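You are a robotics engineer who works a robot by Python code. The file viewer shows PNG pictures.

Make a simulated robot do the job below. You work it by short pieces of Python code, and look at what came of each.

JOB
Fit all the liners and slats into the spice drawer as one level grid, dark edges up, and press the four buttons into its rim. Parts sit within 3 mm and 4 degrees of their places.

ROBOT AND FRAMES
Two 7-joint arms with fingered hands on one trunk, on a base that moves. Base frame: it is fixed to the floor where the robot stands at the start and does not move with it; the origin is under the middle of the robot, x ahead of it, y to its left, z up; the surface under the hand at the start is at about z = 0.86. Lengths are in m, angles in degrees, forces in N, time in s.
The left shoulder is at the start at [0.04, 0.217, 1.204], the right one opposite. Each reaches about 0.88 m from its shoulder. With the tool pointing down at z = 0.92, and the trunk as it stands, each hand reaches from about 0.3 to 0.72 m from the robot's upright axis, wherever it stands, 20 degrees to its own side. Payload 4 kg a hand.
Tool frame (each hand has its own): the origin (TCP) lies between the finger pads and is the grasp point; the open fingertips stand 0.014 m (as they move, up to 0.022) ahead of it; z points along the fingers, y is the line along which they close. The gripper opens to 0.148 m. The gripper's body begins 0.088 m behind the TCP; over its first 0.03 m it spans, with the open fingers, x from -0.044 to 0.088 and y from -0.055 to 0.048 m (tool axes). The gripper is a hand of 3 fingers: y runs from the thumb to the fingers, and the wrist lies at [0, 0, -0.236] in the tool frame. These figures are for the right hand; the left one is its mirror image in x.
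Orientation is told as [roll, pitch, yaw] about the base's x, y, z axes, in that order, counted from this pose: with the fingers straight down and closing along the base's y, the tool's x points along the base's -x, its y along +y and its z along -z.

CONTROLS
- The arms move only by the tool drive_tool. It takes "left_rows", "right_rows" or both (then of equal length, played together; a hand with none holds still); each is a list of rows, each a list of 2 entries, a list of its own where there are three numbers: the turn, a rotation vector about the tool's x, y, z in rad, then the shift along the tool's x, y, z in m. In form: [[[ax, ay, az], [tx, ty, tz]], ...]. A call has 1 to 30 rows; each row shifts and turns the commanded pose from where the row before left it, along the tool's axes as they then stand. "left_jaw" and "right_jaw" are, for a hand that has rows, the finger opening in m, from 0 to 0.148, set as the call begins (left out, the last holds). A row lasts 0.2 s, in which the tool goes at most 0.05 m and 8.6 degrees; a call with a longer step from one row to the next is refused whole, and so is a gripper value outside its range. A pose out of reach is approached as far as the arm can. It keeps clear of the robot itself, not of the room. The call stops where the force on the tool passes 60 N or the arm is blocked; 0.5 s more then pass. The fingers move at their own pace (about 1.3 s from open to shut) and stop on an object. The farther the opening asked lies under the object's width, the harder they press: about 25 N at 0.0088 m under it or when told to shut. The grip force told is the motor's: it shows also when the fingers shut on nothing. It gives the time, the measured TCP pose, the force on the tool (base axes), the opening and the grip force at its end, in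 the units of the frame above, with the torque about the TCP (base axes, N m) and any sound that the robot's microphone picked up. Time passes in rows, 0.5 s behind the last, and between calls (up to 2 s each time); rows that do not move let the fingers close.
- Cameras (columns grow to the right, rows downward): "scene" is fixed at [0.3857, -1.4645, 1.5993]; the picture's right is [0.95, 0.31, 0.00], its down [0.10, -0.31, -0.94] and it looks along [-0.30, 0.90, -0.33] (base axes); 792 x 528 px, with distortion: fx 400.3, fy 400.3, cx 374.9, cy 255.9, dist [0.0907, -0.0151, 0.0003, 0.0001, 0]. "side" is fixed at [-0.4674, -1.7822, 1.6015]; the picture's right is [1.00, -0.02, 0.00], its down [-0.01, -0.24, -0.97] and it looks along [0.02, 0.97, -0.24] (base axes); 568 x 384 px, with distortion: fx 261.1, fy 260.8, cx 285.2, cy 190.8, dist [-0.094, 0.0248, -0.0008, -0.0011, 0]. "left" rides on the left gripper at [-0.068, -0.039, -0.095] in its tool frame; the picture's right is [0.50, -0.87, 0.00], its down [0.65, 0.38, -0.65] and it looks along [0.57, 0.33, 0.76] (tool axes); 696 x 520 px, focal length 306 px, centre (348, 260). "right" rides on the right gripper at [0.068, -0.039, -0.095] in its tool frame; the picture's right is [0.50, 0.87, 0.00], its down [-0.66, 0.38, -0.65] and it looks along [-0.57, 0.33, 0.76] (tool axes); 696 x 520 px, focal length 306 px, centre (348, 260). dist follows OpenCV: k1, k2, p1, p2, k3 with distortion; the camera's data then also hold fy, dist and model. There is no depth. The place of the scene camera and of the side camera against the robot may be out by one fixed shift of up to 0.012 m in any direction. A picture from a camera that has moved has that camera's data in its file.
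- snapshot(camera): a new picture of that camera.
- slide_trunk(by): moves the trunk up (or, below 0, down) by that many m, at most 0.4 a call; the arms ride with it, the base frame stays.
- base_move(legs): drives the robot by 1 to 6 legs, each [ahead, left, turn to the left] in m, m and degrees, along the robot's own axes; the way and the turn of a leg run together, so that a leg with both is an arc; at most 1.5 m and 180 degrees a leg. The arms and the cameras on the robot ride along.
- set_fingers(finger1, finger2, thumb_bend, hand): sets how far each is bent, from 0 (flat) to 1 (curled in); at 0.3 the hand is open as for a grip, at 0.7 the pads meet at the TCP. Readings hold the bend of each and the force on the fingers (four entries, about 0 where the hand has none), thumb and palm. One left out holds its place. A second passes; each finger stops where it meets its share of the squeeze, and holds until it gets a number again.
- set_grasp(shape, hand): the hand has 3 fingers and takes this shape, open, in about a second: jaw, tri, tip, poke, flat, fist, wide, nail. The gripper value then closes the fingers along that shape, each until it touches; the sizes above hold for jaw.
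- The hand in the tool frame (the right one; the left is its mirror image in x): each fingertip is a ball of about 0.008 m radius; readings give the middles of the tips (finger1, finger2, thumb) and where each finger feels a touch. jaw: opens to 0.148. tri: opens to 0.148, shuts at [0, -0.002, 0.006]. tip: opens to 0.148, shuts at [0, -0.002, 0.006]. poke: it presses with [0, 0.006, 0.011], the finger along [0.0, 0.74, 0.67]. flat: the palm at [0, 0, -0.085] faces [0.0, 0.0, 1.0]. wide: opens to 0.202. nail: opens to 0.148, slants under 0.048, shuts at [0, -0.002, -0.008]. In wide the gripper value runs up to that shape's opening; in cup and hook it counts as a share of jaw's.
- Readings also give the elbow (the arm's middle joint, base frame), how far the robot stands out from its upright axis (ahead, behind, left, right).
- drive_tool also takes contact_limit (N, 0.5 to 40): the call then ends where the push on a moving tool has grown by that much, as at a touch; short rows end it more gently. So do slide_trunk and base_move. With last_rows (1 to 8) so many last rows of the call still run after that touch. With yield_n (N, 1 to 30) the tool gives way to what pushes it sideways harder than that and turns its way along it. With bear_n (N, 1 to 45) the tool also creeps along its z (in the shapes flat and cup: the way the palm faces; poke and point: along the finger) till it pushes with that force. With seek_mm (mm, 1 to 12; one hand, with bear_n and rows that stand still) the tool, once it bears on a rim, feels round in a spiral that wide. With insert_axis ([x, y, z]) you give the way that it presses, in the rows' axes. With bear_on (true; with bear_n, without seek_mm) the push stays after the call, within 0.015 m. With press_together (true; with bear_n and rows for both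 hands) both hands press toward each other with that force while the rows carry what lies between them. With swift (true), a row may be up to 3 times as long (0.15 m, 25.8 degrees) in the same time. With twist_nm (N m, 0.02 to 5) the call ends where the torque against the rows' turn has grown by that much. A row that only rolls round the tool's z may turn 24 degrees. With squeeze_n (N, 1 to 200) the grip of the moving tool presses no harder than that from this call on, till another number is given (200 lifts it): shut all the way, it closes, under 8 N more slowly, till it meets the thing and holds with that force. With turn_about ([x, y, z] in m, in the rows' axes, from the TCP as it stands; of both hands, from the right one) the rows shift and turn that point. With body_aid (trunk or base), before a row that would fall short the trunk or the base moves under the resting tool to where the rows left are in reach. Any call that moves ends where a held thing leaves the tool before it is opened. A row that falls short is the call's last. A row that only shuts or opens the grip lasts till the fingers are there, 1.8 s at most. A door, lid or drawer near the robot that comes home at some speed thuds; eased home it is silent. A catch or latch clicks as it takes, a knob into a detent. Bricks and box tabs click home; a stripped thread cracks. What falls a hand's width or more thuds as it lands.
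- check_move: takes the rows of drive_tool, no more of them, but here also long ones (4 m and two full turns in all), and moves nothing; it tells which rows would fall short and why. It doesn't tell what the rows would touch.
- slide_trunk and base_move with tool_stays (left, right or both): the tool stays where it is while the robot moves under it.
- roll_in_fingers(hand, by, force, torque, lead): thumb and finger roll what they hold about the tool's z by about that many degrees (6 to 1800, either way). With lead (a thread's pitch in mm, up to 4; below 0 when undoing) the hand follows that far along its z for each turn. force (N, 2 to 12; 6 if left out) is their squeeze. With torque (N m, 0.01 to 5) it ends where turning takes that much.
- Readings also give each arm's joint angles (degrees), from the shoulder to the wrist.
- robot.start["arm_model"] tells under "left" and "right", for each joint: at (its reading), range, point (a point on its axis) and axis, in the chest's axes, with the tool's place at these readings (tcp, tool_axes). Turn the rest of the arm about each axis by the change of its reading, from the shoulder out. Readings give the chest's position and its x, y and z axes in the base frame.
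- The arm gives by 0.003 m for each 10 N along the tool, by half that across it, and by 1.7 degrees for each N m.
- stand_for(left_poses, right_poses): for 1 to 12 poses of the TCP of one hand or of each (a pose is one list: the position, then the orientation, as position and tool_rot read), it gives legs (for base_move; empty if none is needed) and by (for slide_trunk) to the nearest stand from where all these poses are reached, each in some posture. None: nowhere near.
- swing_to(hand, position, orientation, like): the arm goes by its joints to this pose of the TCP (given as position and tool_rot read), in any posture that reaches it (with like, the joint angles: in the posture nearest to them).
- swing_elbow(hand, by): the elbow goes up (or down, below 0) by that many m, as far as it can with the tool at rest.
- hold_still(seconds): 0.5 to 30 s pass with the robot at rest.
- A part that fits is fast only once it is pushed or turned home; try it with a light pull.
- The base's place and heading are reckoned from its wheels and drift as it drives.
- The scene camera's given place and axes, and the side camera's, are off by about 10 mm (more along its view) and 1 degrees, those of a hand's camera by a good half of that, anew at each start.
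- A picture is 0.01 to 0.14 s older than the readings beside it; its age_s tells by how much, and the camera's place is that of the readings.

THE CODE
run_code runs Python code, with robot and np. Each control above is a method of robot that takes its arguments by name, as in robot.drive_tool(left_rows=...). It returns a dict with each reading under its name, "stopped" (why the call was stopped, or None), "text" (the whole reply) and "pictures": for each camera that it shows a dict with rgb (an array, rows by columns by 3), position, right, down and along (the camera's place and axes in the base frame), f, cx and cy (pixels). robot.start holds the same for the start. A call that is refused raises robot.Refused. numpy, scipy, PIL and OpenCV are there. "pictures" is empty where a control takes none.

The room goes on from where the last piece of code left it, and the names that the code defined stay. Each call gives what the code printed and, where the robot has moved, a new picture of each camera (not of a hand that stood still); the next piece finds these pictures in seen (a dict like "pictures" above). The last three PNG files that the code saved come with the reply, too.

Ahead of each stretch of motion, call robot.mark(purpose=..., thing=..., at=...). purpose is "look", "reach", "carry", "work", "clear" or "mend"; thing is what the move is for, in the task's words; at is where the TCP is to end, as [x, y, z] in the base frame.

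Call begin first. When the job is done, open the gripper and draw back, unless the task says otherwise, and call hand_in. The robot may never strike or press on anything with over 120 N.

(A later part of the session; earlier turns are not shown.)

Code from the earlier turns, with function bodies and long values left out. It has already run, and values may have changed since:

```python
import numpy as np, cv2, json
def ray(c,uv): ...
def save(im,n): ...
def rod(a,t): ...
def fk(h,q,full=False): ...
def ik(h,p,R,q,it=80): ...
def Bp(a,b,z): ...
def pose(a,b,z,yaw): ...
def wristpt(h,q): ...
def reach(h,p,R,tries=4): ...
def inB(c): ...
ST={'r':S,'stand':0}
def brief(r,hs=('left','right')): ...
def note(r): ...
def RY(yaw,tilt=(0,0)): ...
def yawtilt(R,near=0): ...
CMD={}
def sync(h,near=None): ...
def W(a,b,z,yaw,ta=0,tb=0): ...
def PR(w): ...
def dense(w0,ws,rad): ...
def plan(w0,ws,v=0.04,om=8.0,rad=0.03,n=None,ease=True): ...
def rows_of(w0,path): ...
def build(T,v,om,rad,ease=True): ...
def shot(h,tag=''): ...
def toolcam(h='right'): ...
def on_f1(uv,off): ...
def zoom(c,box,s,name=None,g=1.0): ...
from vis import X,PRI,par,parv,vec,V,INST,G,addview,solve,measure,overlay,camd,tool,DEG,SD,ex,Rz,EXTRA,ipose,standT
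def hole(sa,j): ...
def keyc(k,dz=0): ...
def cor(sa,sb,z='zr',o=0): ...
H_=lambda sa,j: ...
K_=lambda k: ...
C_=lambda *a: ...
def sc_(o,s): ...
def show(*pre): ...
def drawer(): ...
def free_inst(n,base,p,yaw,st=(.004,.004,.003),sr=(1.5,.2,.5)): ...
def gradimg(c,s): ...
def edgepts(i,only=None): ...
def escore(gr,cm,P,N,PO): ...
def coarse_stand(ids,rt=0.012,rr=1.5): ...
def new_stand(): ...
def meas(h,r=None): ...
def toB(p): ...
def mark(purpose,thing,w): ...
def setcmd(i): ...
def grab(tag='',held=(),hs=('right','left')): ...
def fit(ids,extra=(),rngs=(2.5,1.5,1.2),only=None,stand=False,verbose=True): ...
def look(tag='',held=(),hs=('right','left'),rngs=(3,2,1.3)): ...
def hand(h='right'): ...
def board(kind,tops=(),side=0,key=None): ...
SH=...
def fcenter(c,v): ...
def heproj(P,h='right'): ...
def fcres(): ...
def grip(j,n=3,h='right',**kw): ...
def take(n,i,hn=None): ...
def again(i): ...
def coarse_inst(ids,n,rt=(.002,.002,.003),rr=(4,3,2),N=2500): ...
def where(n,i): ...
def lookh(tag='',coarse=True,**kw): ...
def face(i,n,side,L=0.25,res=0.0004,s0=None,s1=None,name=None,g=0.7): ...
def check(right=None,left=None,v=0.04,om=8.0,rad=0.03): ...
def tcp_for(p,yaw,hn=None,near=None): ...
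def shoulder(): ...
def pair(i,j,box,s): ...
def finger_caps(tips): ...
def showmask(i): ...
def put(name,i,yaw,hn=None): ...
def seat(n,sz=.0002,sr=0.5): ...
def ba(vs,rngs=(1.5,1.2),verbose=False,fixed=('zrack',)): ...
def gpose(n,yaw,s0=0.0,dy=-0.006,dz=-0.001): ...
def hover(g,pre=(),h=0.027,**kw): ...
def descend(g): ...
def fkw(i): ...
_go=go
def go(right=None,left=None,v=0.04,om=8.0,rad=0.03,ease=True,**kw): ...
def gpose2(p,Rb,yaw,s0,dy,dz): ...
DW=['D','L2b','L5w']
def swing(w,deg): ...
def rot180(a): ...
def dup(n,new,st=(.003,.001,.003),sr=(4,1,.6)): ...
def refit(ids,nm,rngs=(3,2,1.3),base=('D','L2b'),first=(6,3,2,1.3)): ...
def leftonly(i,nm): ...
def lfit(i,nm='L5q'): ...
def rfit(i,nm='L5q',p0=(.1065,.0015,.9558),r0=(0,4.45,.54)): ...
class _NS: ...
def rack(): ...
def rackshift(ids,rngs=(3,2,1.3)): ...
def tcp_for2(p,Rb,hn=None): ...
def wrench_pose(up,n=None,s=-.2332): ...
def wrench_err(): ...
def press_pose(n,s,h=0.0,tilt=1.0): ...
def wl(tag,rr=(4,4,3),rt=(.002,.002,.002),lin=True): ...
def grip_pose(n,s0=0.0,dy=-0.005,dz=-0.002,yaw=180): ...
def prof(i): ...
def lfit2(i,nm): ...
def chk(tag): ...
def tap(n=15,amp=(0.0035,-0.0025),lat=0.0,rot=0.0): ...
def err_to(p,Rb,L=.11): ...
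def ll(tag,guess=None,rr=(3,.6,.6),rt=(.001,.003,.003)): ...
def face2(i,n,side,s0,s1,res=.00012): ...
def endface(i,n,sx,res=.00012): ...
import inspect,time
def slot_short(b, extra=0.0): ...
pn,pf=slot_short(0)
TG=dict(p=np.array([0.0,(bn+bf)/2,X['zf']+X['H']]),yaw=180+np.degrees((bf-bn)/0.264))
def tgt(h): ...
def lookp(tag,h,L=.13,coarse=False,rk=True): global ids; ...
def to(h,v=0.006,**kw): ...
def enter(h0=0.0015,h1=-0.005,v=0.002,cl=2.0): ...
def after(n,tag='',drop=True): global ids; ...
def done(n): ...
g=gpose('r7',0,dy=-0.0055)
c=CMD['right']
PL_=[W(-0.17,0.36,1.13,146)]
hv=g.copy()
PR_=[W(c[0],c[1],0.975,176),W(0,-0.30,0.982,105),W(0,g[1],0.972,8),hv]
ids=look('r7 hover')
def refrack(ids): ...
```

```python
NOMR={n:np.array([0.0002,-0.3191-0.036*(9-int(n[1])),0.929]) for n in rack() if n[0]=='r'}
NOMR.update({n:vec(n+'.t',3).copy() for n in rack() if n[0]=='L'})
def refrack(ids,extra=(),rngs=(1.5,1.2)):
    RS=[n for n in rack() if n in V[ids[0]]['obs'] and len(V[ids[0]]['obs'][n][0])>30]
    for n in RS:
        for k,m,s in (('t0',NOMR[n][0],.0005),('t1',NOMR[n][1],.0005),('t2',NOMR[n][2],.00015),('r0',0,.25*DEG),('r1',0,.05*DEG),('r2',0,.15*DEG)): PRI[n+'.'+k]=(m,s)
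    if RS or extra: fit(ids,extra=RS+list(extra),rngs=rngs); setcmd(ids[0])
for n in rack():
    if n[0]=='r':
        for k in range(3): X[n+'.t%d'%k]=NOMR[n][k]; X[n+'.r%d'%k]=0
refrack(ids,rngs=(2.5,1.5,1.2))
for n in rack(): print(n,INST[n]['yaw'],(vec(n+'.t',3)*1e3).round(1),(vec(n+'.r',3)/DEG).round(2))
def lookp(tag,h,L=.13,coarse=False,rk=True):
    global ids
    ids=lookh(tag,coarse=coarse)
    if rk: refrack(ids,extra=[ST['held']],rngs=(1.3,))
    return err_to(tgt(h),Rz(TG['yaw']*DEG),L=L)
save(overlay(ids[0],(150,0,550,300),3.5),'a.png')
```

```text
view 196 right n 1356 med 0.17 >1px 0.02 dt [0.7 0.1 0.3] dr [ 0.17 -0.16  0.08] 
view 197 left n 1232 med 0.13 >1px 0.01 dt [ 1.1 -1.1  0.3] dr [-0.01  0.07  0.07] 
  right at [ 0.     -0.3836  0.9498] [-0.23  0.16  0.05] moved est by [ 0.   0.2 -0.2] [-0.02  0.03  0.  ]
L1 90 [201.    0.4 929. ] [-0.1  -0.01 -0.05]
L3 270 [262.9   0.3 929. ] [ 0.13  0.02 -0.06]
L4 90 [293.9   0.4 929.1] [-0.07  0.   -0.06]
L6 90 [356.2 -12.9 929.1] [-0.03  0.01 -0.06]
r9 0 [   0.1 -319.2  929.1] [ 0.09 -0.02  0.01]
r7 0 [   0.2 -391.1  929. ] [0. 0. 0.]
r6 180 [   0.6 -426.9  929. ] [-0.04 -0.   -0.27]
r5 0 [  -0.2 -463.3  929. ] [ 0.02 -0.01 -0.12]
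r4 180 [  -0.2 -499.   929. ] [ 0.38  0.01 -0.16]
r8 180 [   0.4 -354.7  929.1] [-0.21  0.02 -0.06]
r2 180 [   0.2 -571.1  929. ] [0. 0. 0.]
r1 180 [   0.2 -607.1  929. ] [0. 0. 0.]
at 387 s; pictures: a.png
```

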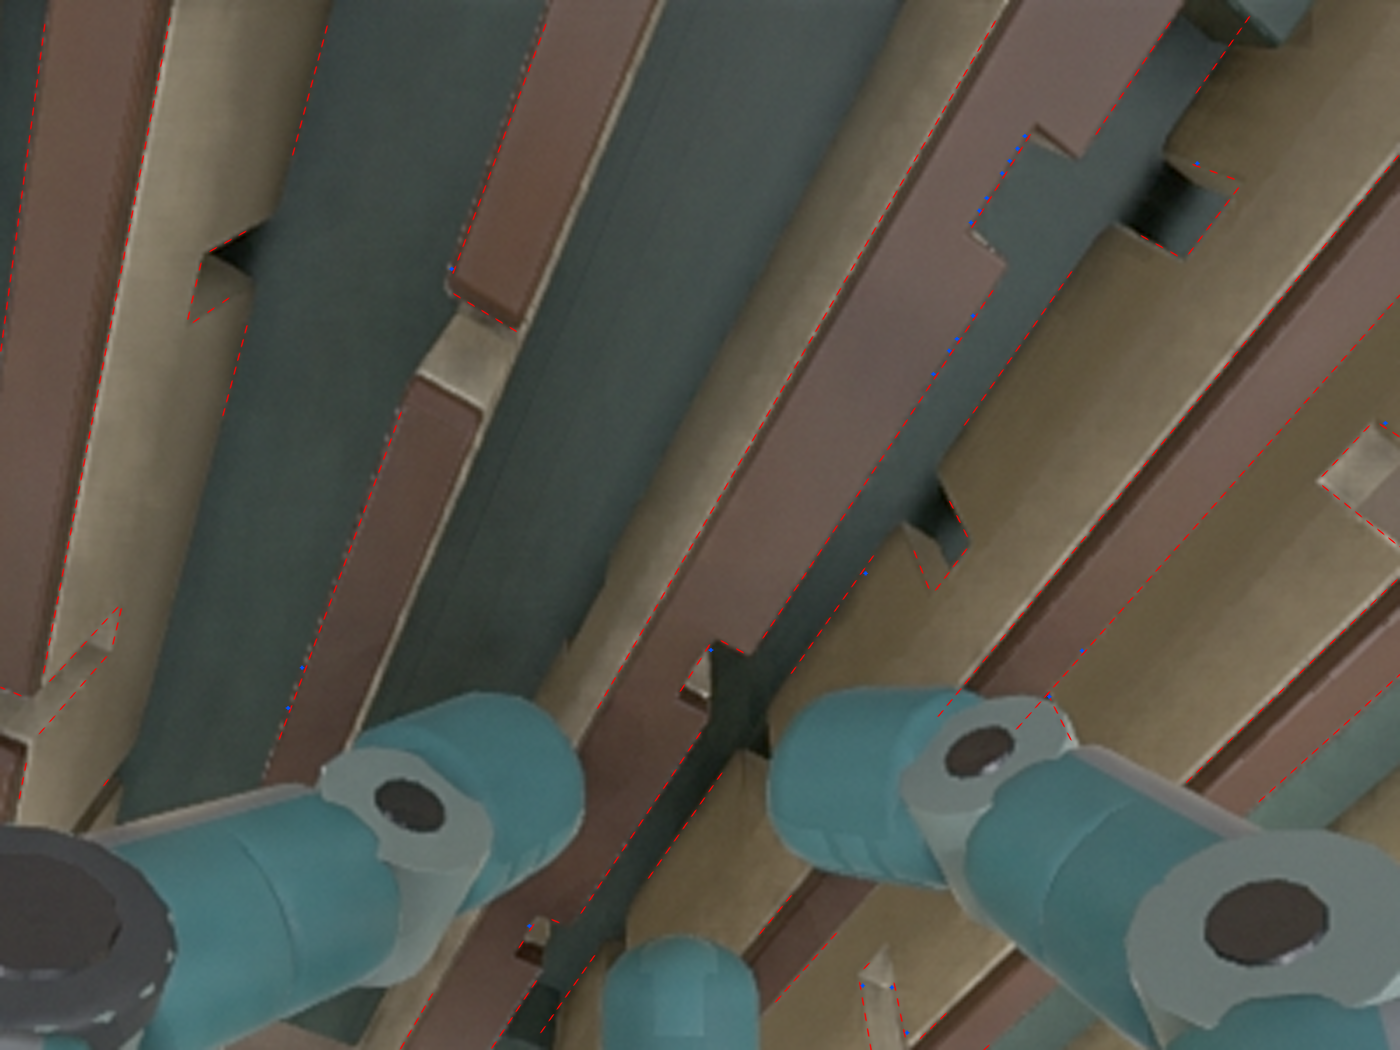

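```python
refrack(ids); where('r7',ids[0])
g=gpose('r7',0,dy=-0.0055); print(g)
def down(g,n):
    global ids
    m=g.copy(); m[2]+=0.013
    r=go(right=[m,g],v=0.006,rad=0.004,contact_limit=5,still=1)
    ids=look(n+' at grip'); refrack(ids)
    p,R=tool(ids[0]); q,Q=ipose(n,ids[0]); print('board in tool',(R.T@(q-p)*1e3).round(1)); hand()
down(g,'r7')
```

```text
view 196 right n 1358 med 0.17 >1px 0.01 dt [ 0.8 -0.   0.4] dr [ 0.18 -0.14  0.12] 
view 197 left n 1234 med 0.13 >1px 0.01 dt [ 1.2 -1.1  0.4] dr [-0.01  0.07  0.07] 
  right at [ 0.0001 -0.3837  0.9499] [-0.2   0.17  0.07] moved est by [ 0.1 -0.2  0. ] [0.03 0.01 0.02]
  r7 top-mid [   0.7 -391.3  929. ] yaw 0.05 up tilt(a,b) -0.03 -0.11 bottom ends [-131.2 -391.3  869. ] [ 132.8 -391.   869.1]
[ 0.0007 -0.3858  0.928   0.      0.      0.    ]
t=388.3 right cmd [ 0.0007 -0.3858  0.928 ] [0. 0. 0.] err [ 1.9  0.7 -0.1 -0.2 -0.   0.2] F [-0.5  0.6  0. ] T [-0.02 -0.04  0.02] w 0.0257 g 0.1 q [  59   85  -64  112 -127  105   96]
   ['stops so far: 1, the hardest at 65 N']
view 198 right n 1307 med 0.23 >1px 0.04 dt [-0.1  0.2 -1. ] dr [ 0.13 -0.15  0.02] 
view 199 left n 1223 med 0.13 >1px 0.01 dt [ 1.1 -1.   0.4] dr [-0.01  0.07  0.07] 
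  right at [ 0.0015 -0.385   0.9291] [-0.19  0.14  0.11] moved est by [0.8 0.7 1. ] [-0.19  0.14  0.11]
  left at [-0.171   0.3608  1.1307] [146.01   0.25  -0.06] moved est by [-0.2  0.2 -0.1] [ 0.03  0.01 -0.03]
view 198 right n 1321 med 0.20 >1px 0.03 dt [-0.  -0.1 -1.1] dr [ 0.17 -0.13  0.04] 
view 199 left n 1217 med 0.13 >1px 0.00 dt [ 1.1 -1.   0.4] dr [-0.01  0.07  0.08] 
  right at [ 0.0016 -0.3852  0.929 ] [-0.18  0.18  0.14] moved est by [ 0.  -0.2 -0. ] [0.02 0.04 0.03]
board in tool [ 0.6 -6.2 -0. ]
  tips [[17.6, 10.1, 6.5], [-17.9, 10.6, 6.5], [0.4, -20.8, 6.3]] ff [0.0, 0.1, 0.0, 0.0, 0.0, 0.1] w 0.0257 g 0.1 []
at 388 s; pictures: scene, right, side
```

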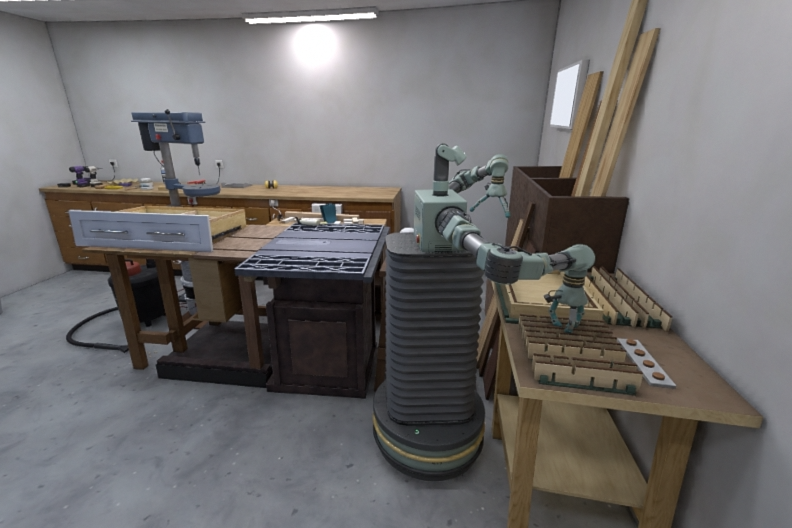

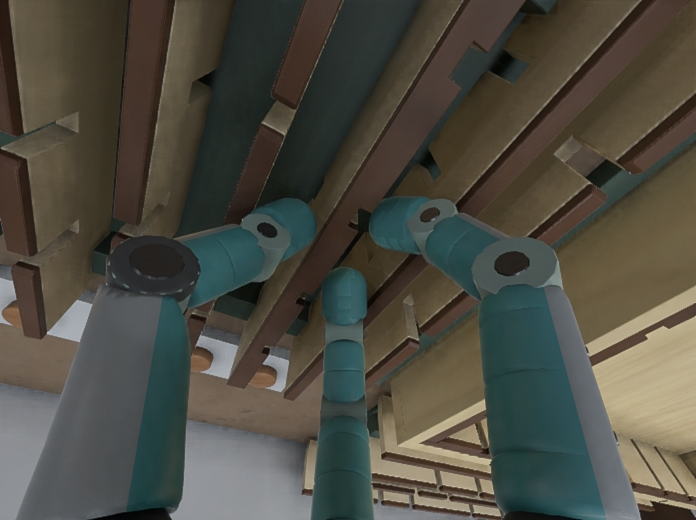

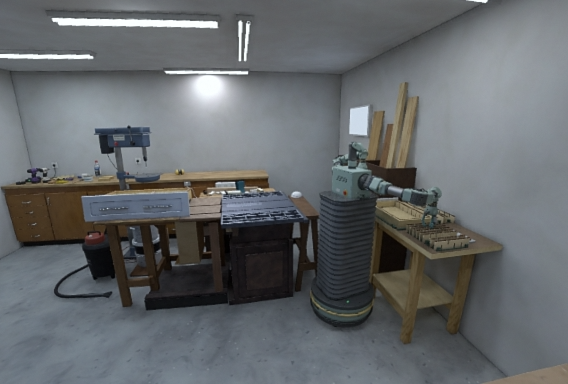

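```python
w=CMD['right'].copy(); w[2]-=0.0012; w[1]-=0.0005; w[0]-=0.0005
r=go(right=[w],v=0.004,contact_limit=5)
ids=look('r7 grip'); hn=take('r7',ids[0],'s7h%d'%ids[0]); show(hn+'.')
r=grip(0.0)
ids=lookh('r7 gripped',coarse=False)
```

```text
t=389.2 right cmd [ 0.0011 -0.3857  0.9278] [-0.18  0.18  0.14] err [-1.7 -0.9  0.8 -0.  -0.2  0.1] F [ 0.9 -0.  -0.2] T [-0.01 -0.01  0.  ] w 0.0257 g 0.1 q [  59   85  -64  112 -127  104   96]
   ['stops so far: 1, the hardest at 65 N']
view 200 right n 1347 med 0.22 >1px 0.06 dt [ 0.5 -0.  -0.9] dr [ 0.18 -0.12  0.08] 
view 201 left n 1224 med 0.13 >1px 0.01 dt [ 1.1 -1.   0.4] dr [-0.01  0.07  0.08] 
  right at [ 0.0007 -0.3858  0.9285] [-0.16  0.2   0.1 ] moved est by [-0.3 -0.1  0.7] [ 0.01  0.02 -0.04]
  left at [-0.1711  0.3607  1.1306] [146.01   0.24  -0.07] moved est by [-0.1 -0.1 -0. ] [-0.   -0.   -0.01]
s7h200.t0=-0.22(0.00)  s7h200.t1=-5.63(0.00)  s7h200.t2=-0.49(0.00)  s7h200.r0=0.00(0.00)  s7h200.r1=0.00(0.00)  s7h200.r2=0.00(0.00)
t=390.6 None F [ 0.3 -0.  -0.4] T [-0.01  0.01 -0.02]
  tips [[7.2, 5.3, 3.5], [-3.4, 5.3, 4.0], [-0.5, -17.3, 5.3]] ff [0.0, 0.0, 0.1, 0.1, 19.8, 0.1] w 0.0139 g 25.3 [('right_touch', [None, None, [-0.0004, -0.0136, 0.0054]])]
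view 202 right n 1046 med 0.21 >1px 0.07 dt [-1.4 -0.3 -0. ] dr [ 0.08 -0.07  0.01] 
view 203 left n 1199 med 0.12 >1px 0.00 dt [ 1.1 -0.9  0.3] dr [-0.02  0.07  0.08] 
  right at [ 0.0013 -0.3861  0.9271] [-0.18  0.15  0.12] moved est by [ 0.5 -0.3 -1.5] [-0.02 -0.05  0.02]
  left at [-0.1709  0.3606  1.1307] [146.01   0.25  -0.06] moved est by [ 0.2 -0.1  0. ] [-0.    0.01  0.01]
view 202 right n 1253 med 0.18 >1px 0.04 dt [-1.7 -0.3 -0.1] dr [ 0.11 -0.06 -0.  ] 
view 203 left n 1225 med 0.13 >1px 0.00 dt [ 1.1 -0.9  0.3] dr [-0.02  0.07  0.08] 
  right at [ 0.001  -0.3862  0.9271] [-0.2   0.17  0.13] moved est by [-0.3 -0.  -0. ] [-0.02  0.03  0.01]
s7h202.t0=-0.02(0.25)  s7h202.t1=-6.69(0.07)  s7h202.t2=-1.64(0.16)  s7h202.r0=3.19(1.16)  s7h202.r1=-0.20(0.07)  s7h202.r2=0.01(0.03)
  s7h202 top-mid [   1.  -392.9  928.7] yaw -0.01 up tilt(a,b) -0.21 -3.15 bottom ends [-130.8 -389.5  868.3] [ 133.2 -389.6  869.2]
  pts {'right': 179, 'left': 30}
at 391 s; pictures: scene, right, side
```

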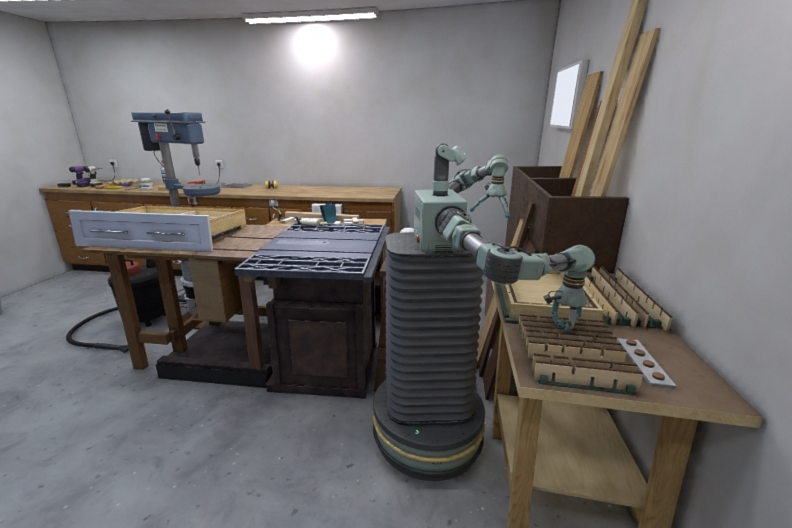

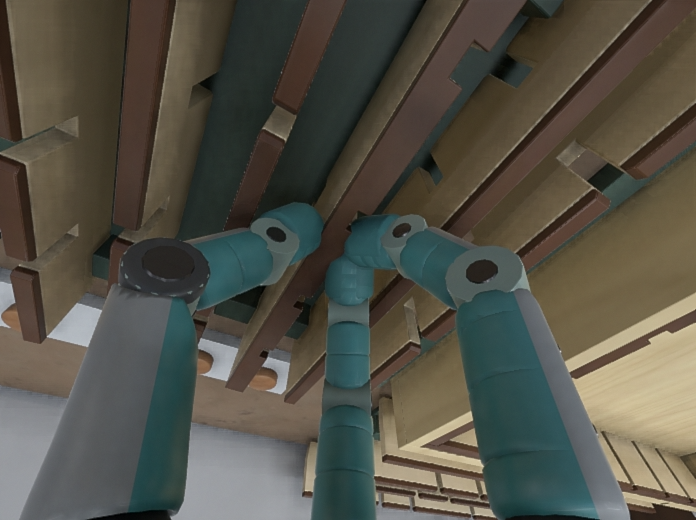

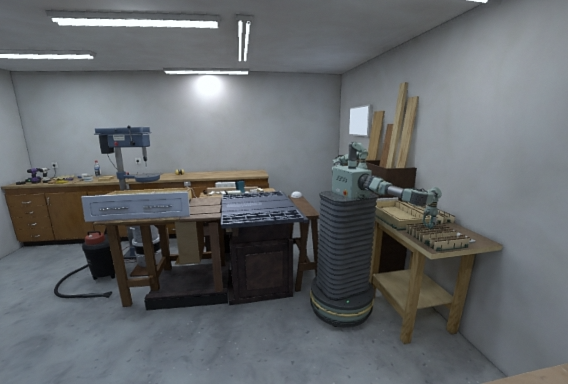

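```python
src=inspect.getsource(board).replace("def board(","def board2(").replace("/2,-H],fv,'bot')","/2,-H],[((0,sy,0),0.06)],'bot')")
exec(src,globals())
SH['s7']=board2('s',side=1); INST[ST['held']]['shape']=SH['s7']
hn=ST['held']; X[hn+'.r0']=1.5*DEG
bn=0.2331+pn[1]/2; bf=0.2331+pf[1]/2
TG=dict(p=np.array([0.0,(bn+bf)/2,X['zf']+X['H']]),yaw=180+np.degrees((bf-bn)/0.264))
w=tcp_for(tgt(0.024),TG['yaw'],near=180); print(TG,w)
mark('carry','second short liner',tcp_for(tgt(-0.022),TG['yaw'],near=180)[:3])
c=CMD['right'].copy(); u1=c.copy(); u1[2]+=0.025
r=go(right=[u1],v=0.01,contact_limit=8)
u2=c.copy(); u2[2]=1.02
P=[u2,W(0,-0.10,1.03,95),W(0,0.16,1.028,178),w]
r=go(right=P,v=0.035,om=7.5,rad=0.015,still=1)
e=lookp('s7 above',0.024,coarse=True)
save(overlay(ids[0]),'a.png'); save(overlay(ids[1],(260,100,620,380),4),'b.png')
```

```text
{'p': array([0.    , 0.2332, 0.9355]), 'yaw': np.float64(180.0584291575628)} [  0.       0.2265   1.0181 179.8658   1.2877  -0.3369]
t=392.3 right cmd [ 0.001  -0.3862  0.9521] [-0.2   0.17  0.13] err [ 0.4 -1.7  0.8 -0.  -0.2 -0. ] F [-0.3 -0.6 -1.1] T [ 0.02 -0.01  0.01] w 0.0139 g 25.3 q [  62   85  -62  112 -128  110   93]
   ['stops so far: 1, the hardest at 65 N']
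t=400.3 right cmd [0.     0.2265 1.0181] [179.87   1.29  -0.34] err [-1.5  0.9 -1.2  0.1 -0.3 -0.2] F [-0.  -0.3 -1.8] T [ 0.03  0.02 -0.02] w 0.0138 g 24.8 q [  96   -5  -89   74 -121  111  -35]
   ['stops so far: 1, the hardest at 65 N']
view 204 right n 478 med 0.22 >1px 0.00 dt [ 0.3 -0.2  0.1] dr [-0.08  0.01 -0.04] 
view 205 left n 843 med 0.15 >1px 0.01 dt [ 1.4 -1.1  2.5] dr [ 0.07 -0.03  0.02] 
  right at [-0.002   0.2271  1.0165] [180.07   1.    -0.59] moved est by [-2.1  0.6 -1.6] [ 0.21 -0.29 -0.26]
  left at [-0.1713  0.3622  1.1302] [146.     0.18  -0.1 ] moved est by [-0.4  1.6 -0.5] [-0.   -0.07 -0.04]
  coarse s7h204 [-0.5  0.4  0.4] [0.77 0.09 1.44] score 0.83
view 204 right n 665 med 0.22 >1px 0.00 dt [ 0.3 -0.2  0.2] dr [-0.07  0.02 -0.04] 
view 205 left n 950 med 0.15 >1px 0.01 dt [ 1.3 -1.1  2.4] dr [ 0.06 -0.05  0.03] 
  right at [-0.002   0.2271  1.0165] [180.07   1.01  -0.59] moved est by [ 0.  -0.   0.1] [-0.01  0.01  0.01]
s7h204.t0=1.11(0.11)  s7h204.t1=-6.68(0.05)  s7h204.t2=-2.62(0.13)  s7h204.r0=2.28(0.18)  s7h204.r1=-0.15(0.06)  s7h204.r2=1.43(0.03)
  s7h204 top-mid [  -0.9  233.7 1019.3] yaw -178.33 up tilt(a,b) -0.34 1.07 bottom ends [-132.5  228.7  958.6] [131.4 236.4 960. ]
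  pts {'right': 187, 'left': 109}
view 204 right n 665 med 0.23 >1px 0.00 dt [ 0.3 -0.2  0.2] dr [-0.07  0.02 -0.04] 
view 205 left n 953 med 0.14 >1px 0.01 dt [ 1.3 -1.1  2.4] dr [ 0.06 -0.05  0.03] 
  right at [-0.002   0.2271  1.0165] [180.07   1.01  -0.59] moved est by [ 0. -0. -0.] [-0.  0.  0.]
  err top-mid [-0.9  0.5 -0.6] bottom -s [-0.6  3.1  0.1] +s [-0.5 -4.3 -1.3] rot [-1.07 -0.32  1.61]
at 400 s; pictures: scene, right, side, a.png, b.png
```

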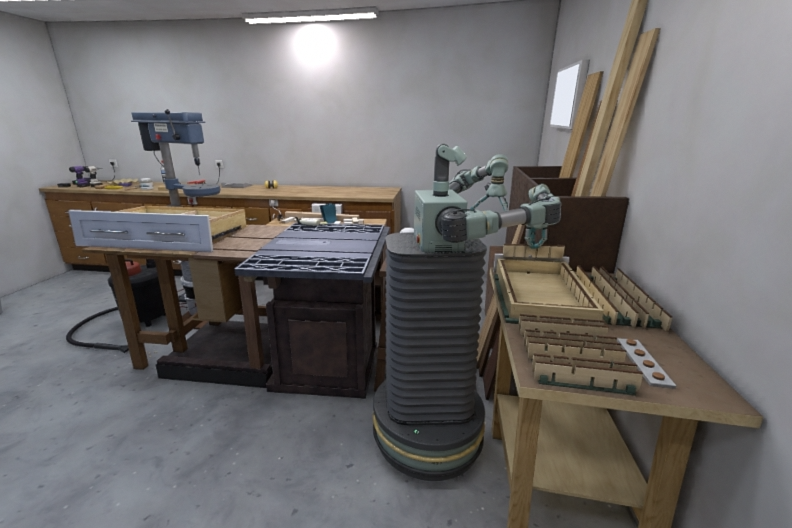

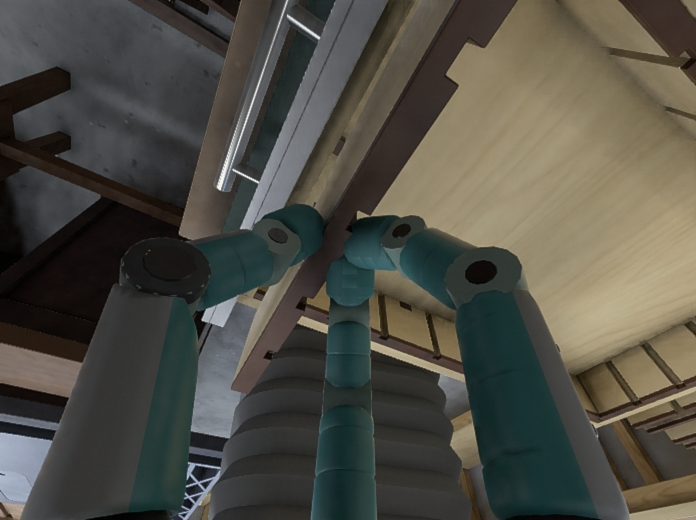

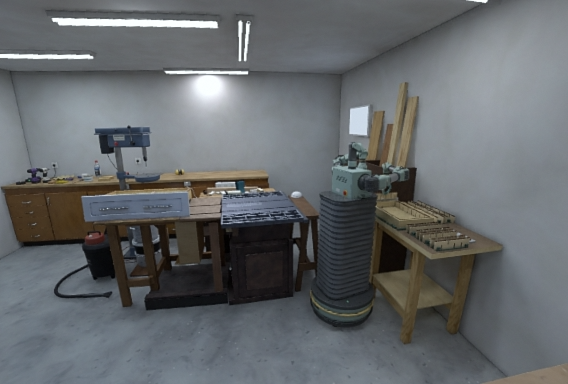

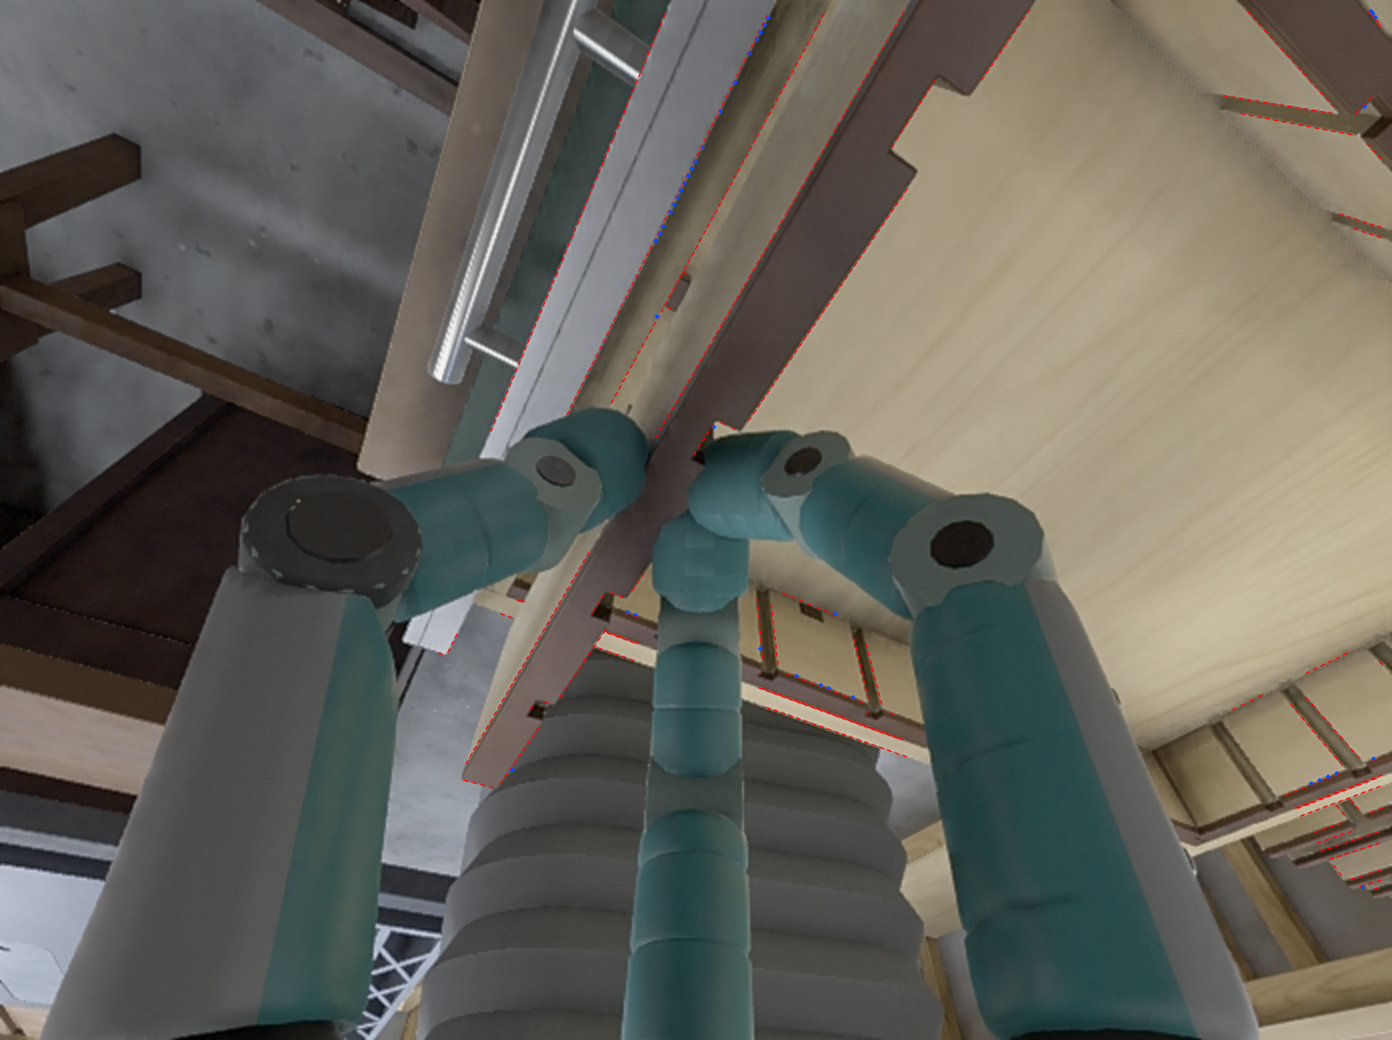

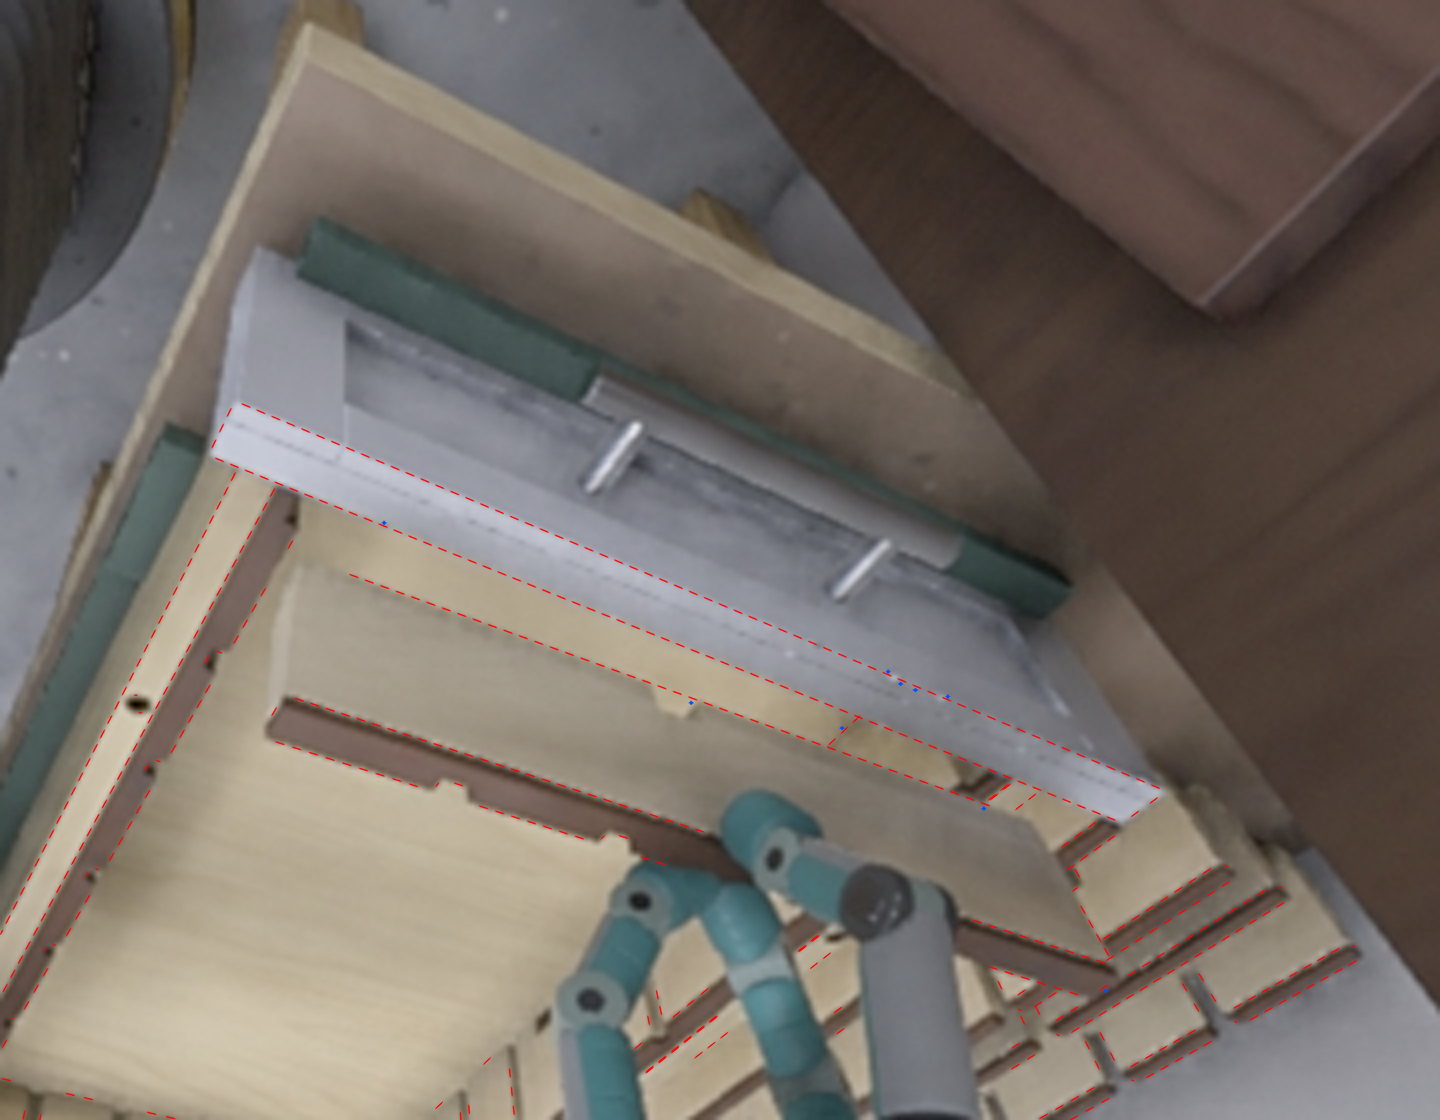

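```python
c=camd(ids[1]); p,R=ipose(ST['held'],ids[0])
for uv in [(260+652/4,100+683/4),(260+698/4,100+701/4)]:
    d=ray(c,np.array(uv)-0.375); n=R[:,1]; q0_=p-R[:,1]*0.006; t=((q0_-c['position'])@n)/(d@n); q=c['position']+d*t; print('notch edge in board',(R.T@(q-p)*1e3).round(1),'world',(q*1e3).round(1))
def holdroll(s=0.15):
    ST['roll']=(X[ST['held']+'.r0'],s*DEG)
_again=again
def again(i):
    o=ST['held']; hn=_again(i)
    if ST.get('roll'): PRI[hn+'.r0']=ST['roll']
    return hn
holdroll(0.2)
r=to(0.002,v=0.008)
e=lookp('s7 2mm',0.002)
save(overlay(ids[0],(200,0,550,400),3),'a.png')
```

```text
notch edge in board [ 16.3  -6.  -59.9] world [-17.  238.1 959.2]
notch edge in board [  0.1  -6.  -59.2] world [ -0.9 238.6 960. ]
t=401.9 right cmd [-0.0013  0.2266  0.9951] [178.45   2.06  -0.31] err [-0.  -2.2 -0.8 -0.  -0.1 -0. ] F [-0.2 -0.3 -0.7] T [ 0.01 -0.06 -0.01] w 0.0138 g 25.2 q [  93   -4  -89   75 -123  109  -32]
   ['stops so far: 1, the hardest at 65 N']
view 206 right n 428 med 0.21 >1px 0.02 dt [-0.9 -0.5  0. ] dr [ 0.03 -0.07  0.06] 
view 207 left n 811 med 0.14 >1px 0.01 dt [ 1.3 -1.2  2.4] dr [ 0.05 -0.05  0.03] 
  right at [-0.0014  0.225   0.9951] [178.43   1.92  -0.42] moved est by [-0.1 -1.7  0.1] [-0.02 -0.15 -0.11]
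  left at [-0.1715  0.3624  1.1298] [146.03   0.14  -0.12] moved est by [-0.2  0.3 -0.3] [ 0.03 -0.03 -0.02]
view 206 right n 613 med 0.20 >1px 0.02 dt [-0.9 -0.6  0.1] dr [ 0.04 -0.07  0.06] 
view 207 left n 909 med 0.14 >1px 0.01 dt [ 1.3 -1.2  2.3] dr [ 0.05 -0.06  0.04] 
  right at [-0.0014  0.2249  0.9952] [178.43   1.93  -0.42] moved est by [ 0.  -0.   0.1] [-0.    0.01  0.  ]
s7h206.t0=1.03(0.11)  s7h206.t1=-6.62(0.05)  s7h206.t2=-2.50(0.13)  s7h206.r0=2.33(0.13)  s7h206.r1=-0.19(0.06)  s7h206.r2=1.45(0.03)
  s7h206 top-mid [ -0.2 231.4 997.9] yaw -179.95 up tilt(a,b) -0.07 0.18 bottom ends [-132.1  231.1  937.7] [131.9 231.4 938.1]
  pts {'right': 187, 'left': 98}
view 206 right n 616 med 0.21 >1px 0.02 dt [-0.9 -0.6  0.1] dr [ 0.04 -0.07  0.06] 
view 207 left n 911 med 0.14 >1px 0.01 dt [ 1.3 -1.2  2.3] dr [ 0.05 -0.06  0.03] 
  right at [-0.0014  0.2249  0.9952] [178.43   1.93  -0.42] moved est by [-0.  0.  0.] [ 0.  0. -0.]
  err top-mid [-0.2 -1.8 -0. ] bottom -s [-0.1 -2.   0.2] +s [-0.1 -1.9 -0.2] rot [-0.18 -0.08 -0.  ]
at 402 s; pictures: scene, right, side, a.png
```

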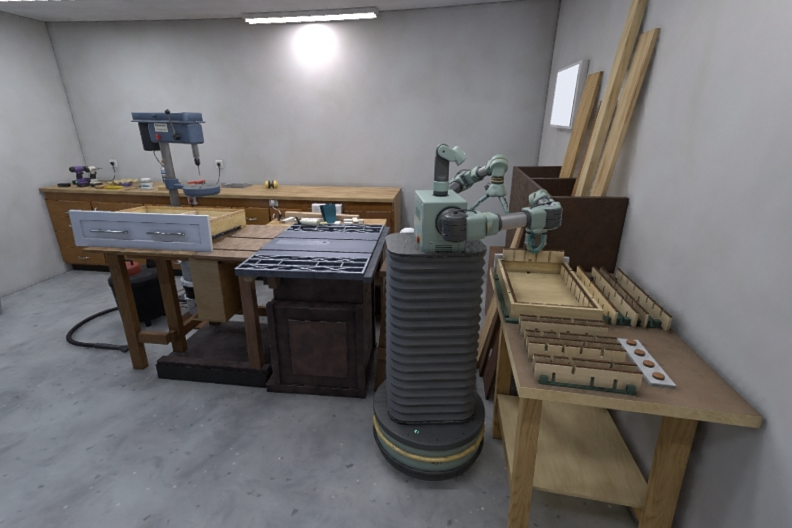

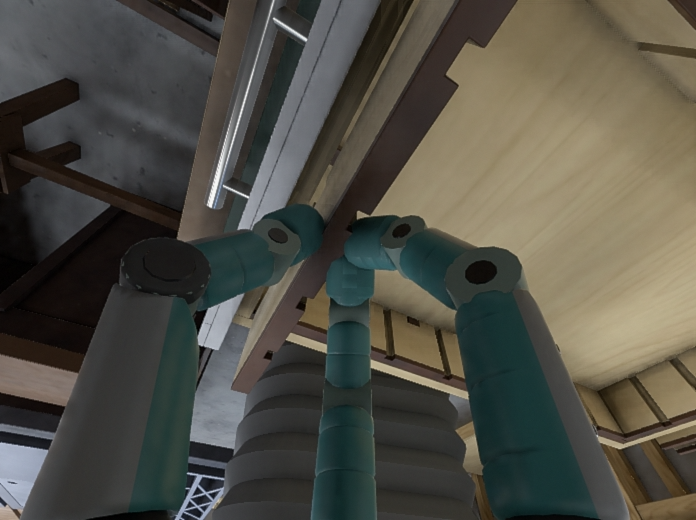

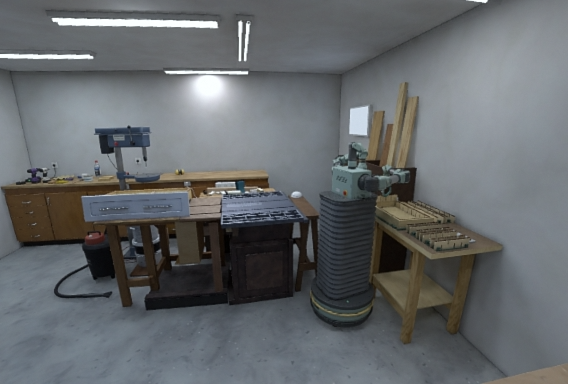

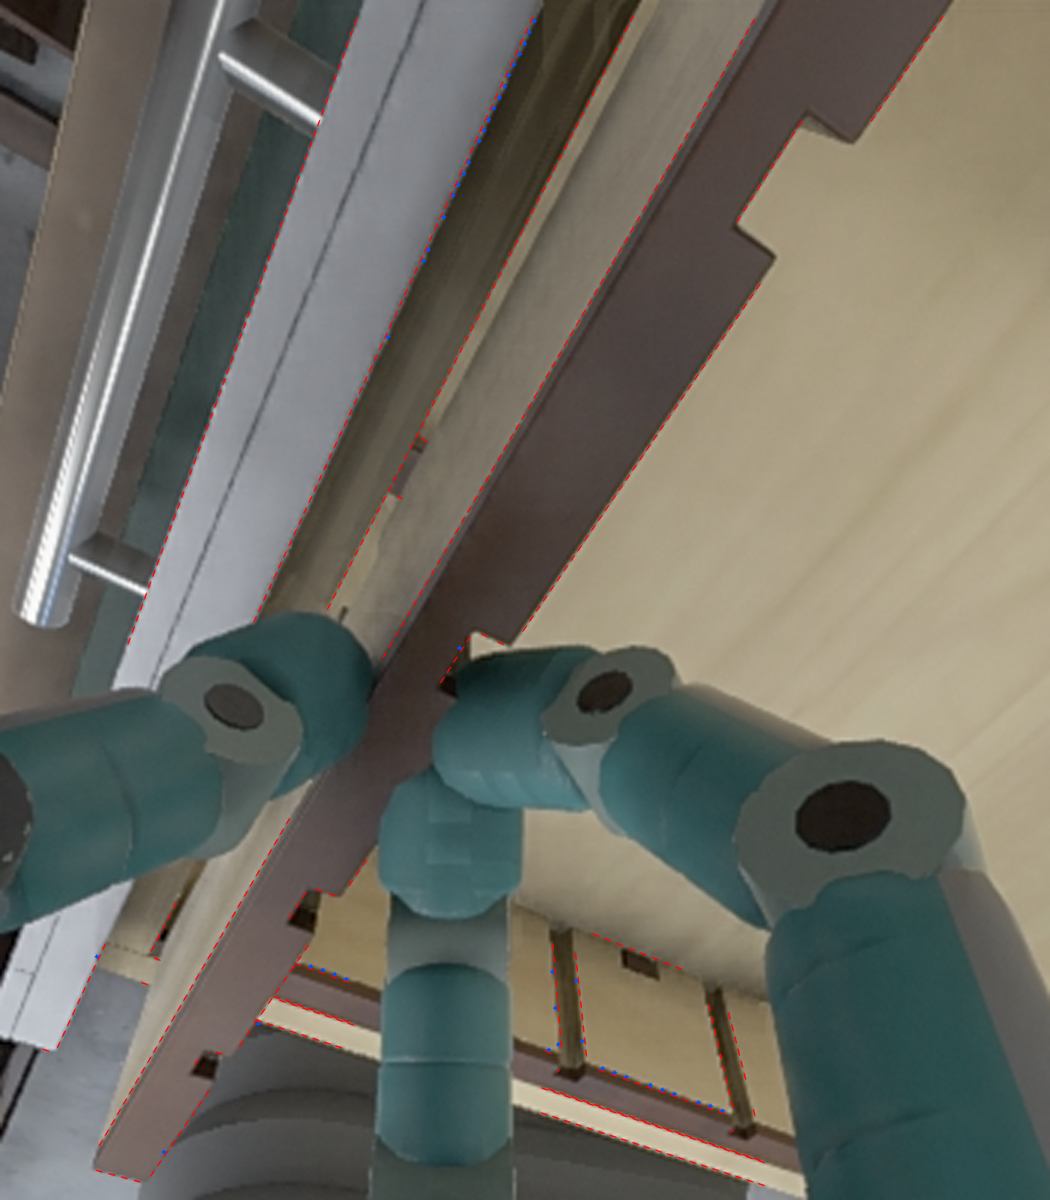

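```python
TG['p'][1]=0.2333
r=to(0.0015,v=0.003)
e=lookp('s7 1.5mm',0.0015)
```

```text
t=402.9 right cmd [-0.0012  0.2268  0.9947] [178.43   2.12  -0.34] err [ 0.1  1.1 -1.1 -0.1  0.2  0. ] F [-0.2  0.1 -1.5] T [ 0.04  0.   -0.01] w 0.0138 g 25.1 q [  93   -4  -89   75 -123  108  -32]
   ['stops so far: 1, the hardest at 65 N']
view 208 right n 390 med 0.26 >1px 0.09 dt [-0.9 -0.4  1.3] dr [-0.01 -0.05  0.01] 
view 209 left n 803 med 0.15 >1px 0.01 dt [ 1.3 -0.9  2.5] dr [ 0.05 -0.05  0.02] 
  right at [-0.0008  0.2269  0.9937] [178.43   2.34  -0.28] moved est by [ 0.4  0.1 -1. ] [-0.    0.23  0.06]
  left at [-0.1714  0.3626  1.1299] [146.03   0.14  -0.11] moved est by [0.1 0.1 0.1] [0.   0.   0.01]
view 208 right n 543 med 0.23 >1px 0.03 dt [-0.9 -0.4  1.3] dr [-0.01 -0.03  0.01] 
view 209 left n 865 med 0.14 >1px 0.01 dt [ 1.3 -1.   2.4] dr [ 0.05 -0.06  0.03] 
  right at [-0.0008  0.227   0.9937] [178.42   2.34  -0.26] moved est by [ 0.  0. -0.] [-0.   -0.    0.02]
s7h208.t0=1.06(0.11)  s7h208.t1=-6.64(0.05)  s7h208.t2=-2.54(0.14)  s7h208.r0=2.19(0.19)  s7h208.r1=-0.16(0.06)  s7h208.r2=1.44(0.03)
  s7h208 top-mid [  0.5 233.4 996.5] yaw -179.95 up tilt(a,b) 0.05 -0.37 bottom ends [-131.6  233.7  936.6] [132.4 234.  936.4]
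  pts {'right': 188, 'left': 64}
view 208 right n 562 med 0.24 >1px 0.07 dt [-0.9 -0.4  1.3] dr [-0.01 -0.03  0.01] 
view 209 left n 868 med 0.14 >1px 0.01 dt [ 1.3 -1.   2.3] dr [ 0.05 -0.06  0.03] 
  right at [-0.0007  0.2269  0.9937] [178.42   2.34  -0.26] moved est by [ 0. -0.  0.] [-0. -0.  0.]
  err top-mid [ 0.5  0.1 -0.9] bottom -s [ 0.4  0.5 -1.1] +s [ 0.4  0.6 -0.8] rot [ 0.37  0.05 -0.01]
at 403 s; pictures: scene, side
```

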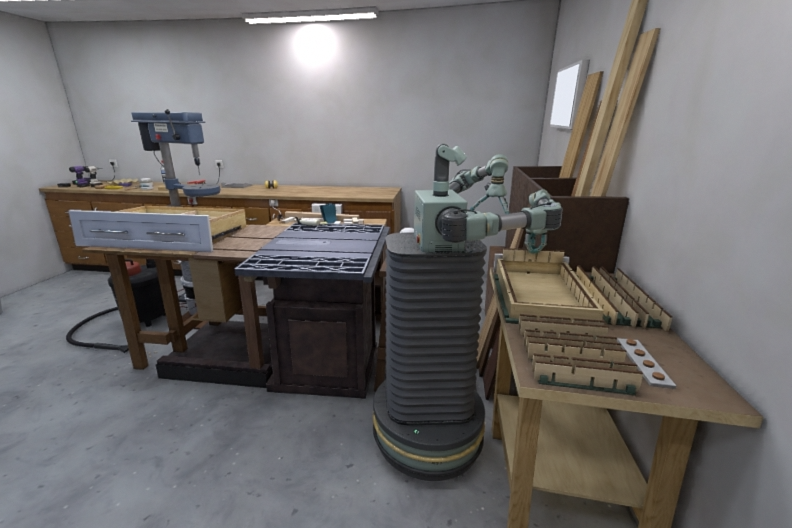

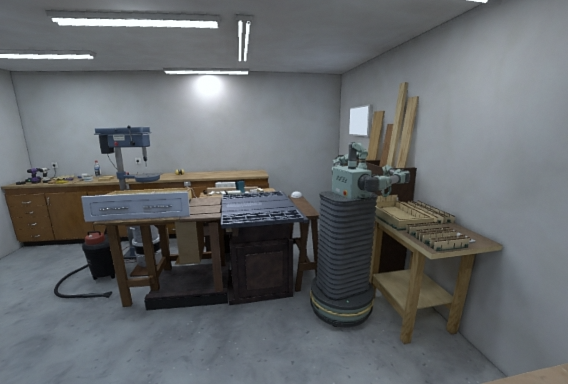

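```python
r=enter(h0=0.0003,h1=-0.005)
e=lookp('s7 -5mm',-0.005)
```

```text
t=404.5 right cmd [-0.0012  0.2268  0.9882] [178.43   1.97  -0.32] err [ 0.4  0.2 -0.7 -0.  -0.2  0.1] F [-0.5  0.4 -1.2] T [-0.03  0.   -0.01] w 0.0138 g 25.1 q [  93   -4  -89   74 -123  108  -32]
   ['stops so far: 1, the hardest at 65 N']
view 210 right n 401 med 0.24 >1px 0.05 dt [0.2 0.8 0.1] dr [-0.04 -0.06  0.  ] 
view 211 left n 795 med 0.14 >1px 0.01 dt [ 1.2 -1.1  2.3] dr [ 0.05 -0.06  0.02] 
  right at [-0.001   0.2268  0.9878] [178.44   1.73  -0.22] moved est by [ 0.2  0.1 -0.4] [ 0.   -0.24  0.09]
  left at [-0.1715  0.3625  1.1298] [146.02   0.14  -0.13] moved est by [-0.1 -0.  -0.1] [-0.01 -0.01 -0.01]
view 210 right n 577 med 0.23 >1px 0.03 dt [0.2 0.9 0.1] dr [-0.04 -0.07 -0.  ] 
view 211 left n 857 med 0.14 >1px 0.01 dt [ 1.2 -1.1  2.2] dr [ 0.04 -0.07  0.03] 
  right at [-0.001   0.2269  0.9878] [178.43   1.73  -0.23] moved est by [0. 0. 0.] [-0.    0.   -0.01]
s7h210.t0=1.08(0.11)  s7h210.t1=-6.67(0.05)  s7h210.t2=-2.63(0.14)  s7h210.r0=2.21(0.19)  s7h210.r1=-0.05(0.06)  s7h210.r2=1.30(0.03)
  s7h210 top-mid [  0.3 233.4 990.6] yaw 179.91 up tilt(a,b) -0.02 0.25 bottom ends [-131.7  233.4  930.6] [132.3 233.  930.7]
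  pts {'right': 186, 'left': 63}
view 210 right n 583 med 0.23 >1px 0.04 dt [0.2 0.9 0.1] dr [-0.04 -0.07 -0.  ] 
view 211 left n 857 med 0.14 >1px 0.01 dt [ 1.2 -1.1  2.2] dr [ 0.05 -0.07  0.03] 
  right at [-0.001   0.2269  0.9878] [178.43   1.74  -0.23] moved est by [-0. -0.  0.] [ 0.  0. -0.]
  err top-mid [ 0.2  0.1 -0.3] bottom -s [ 0.3 -0.5 -0.2] +s [ 0.3  0.2 -0.3] rot [-0.25 -0.02 -0.14]
at 405 s; pictures: scene, right, side
```

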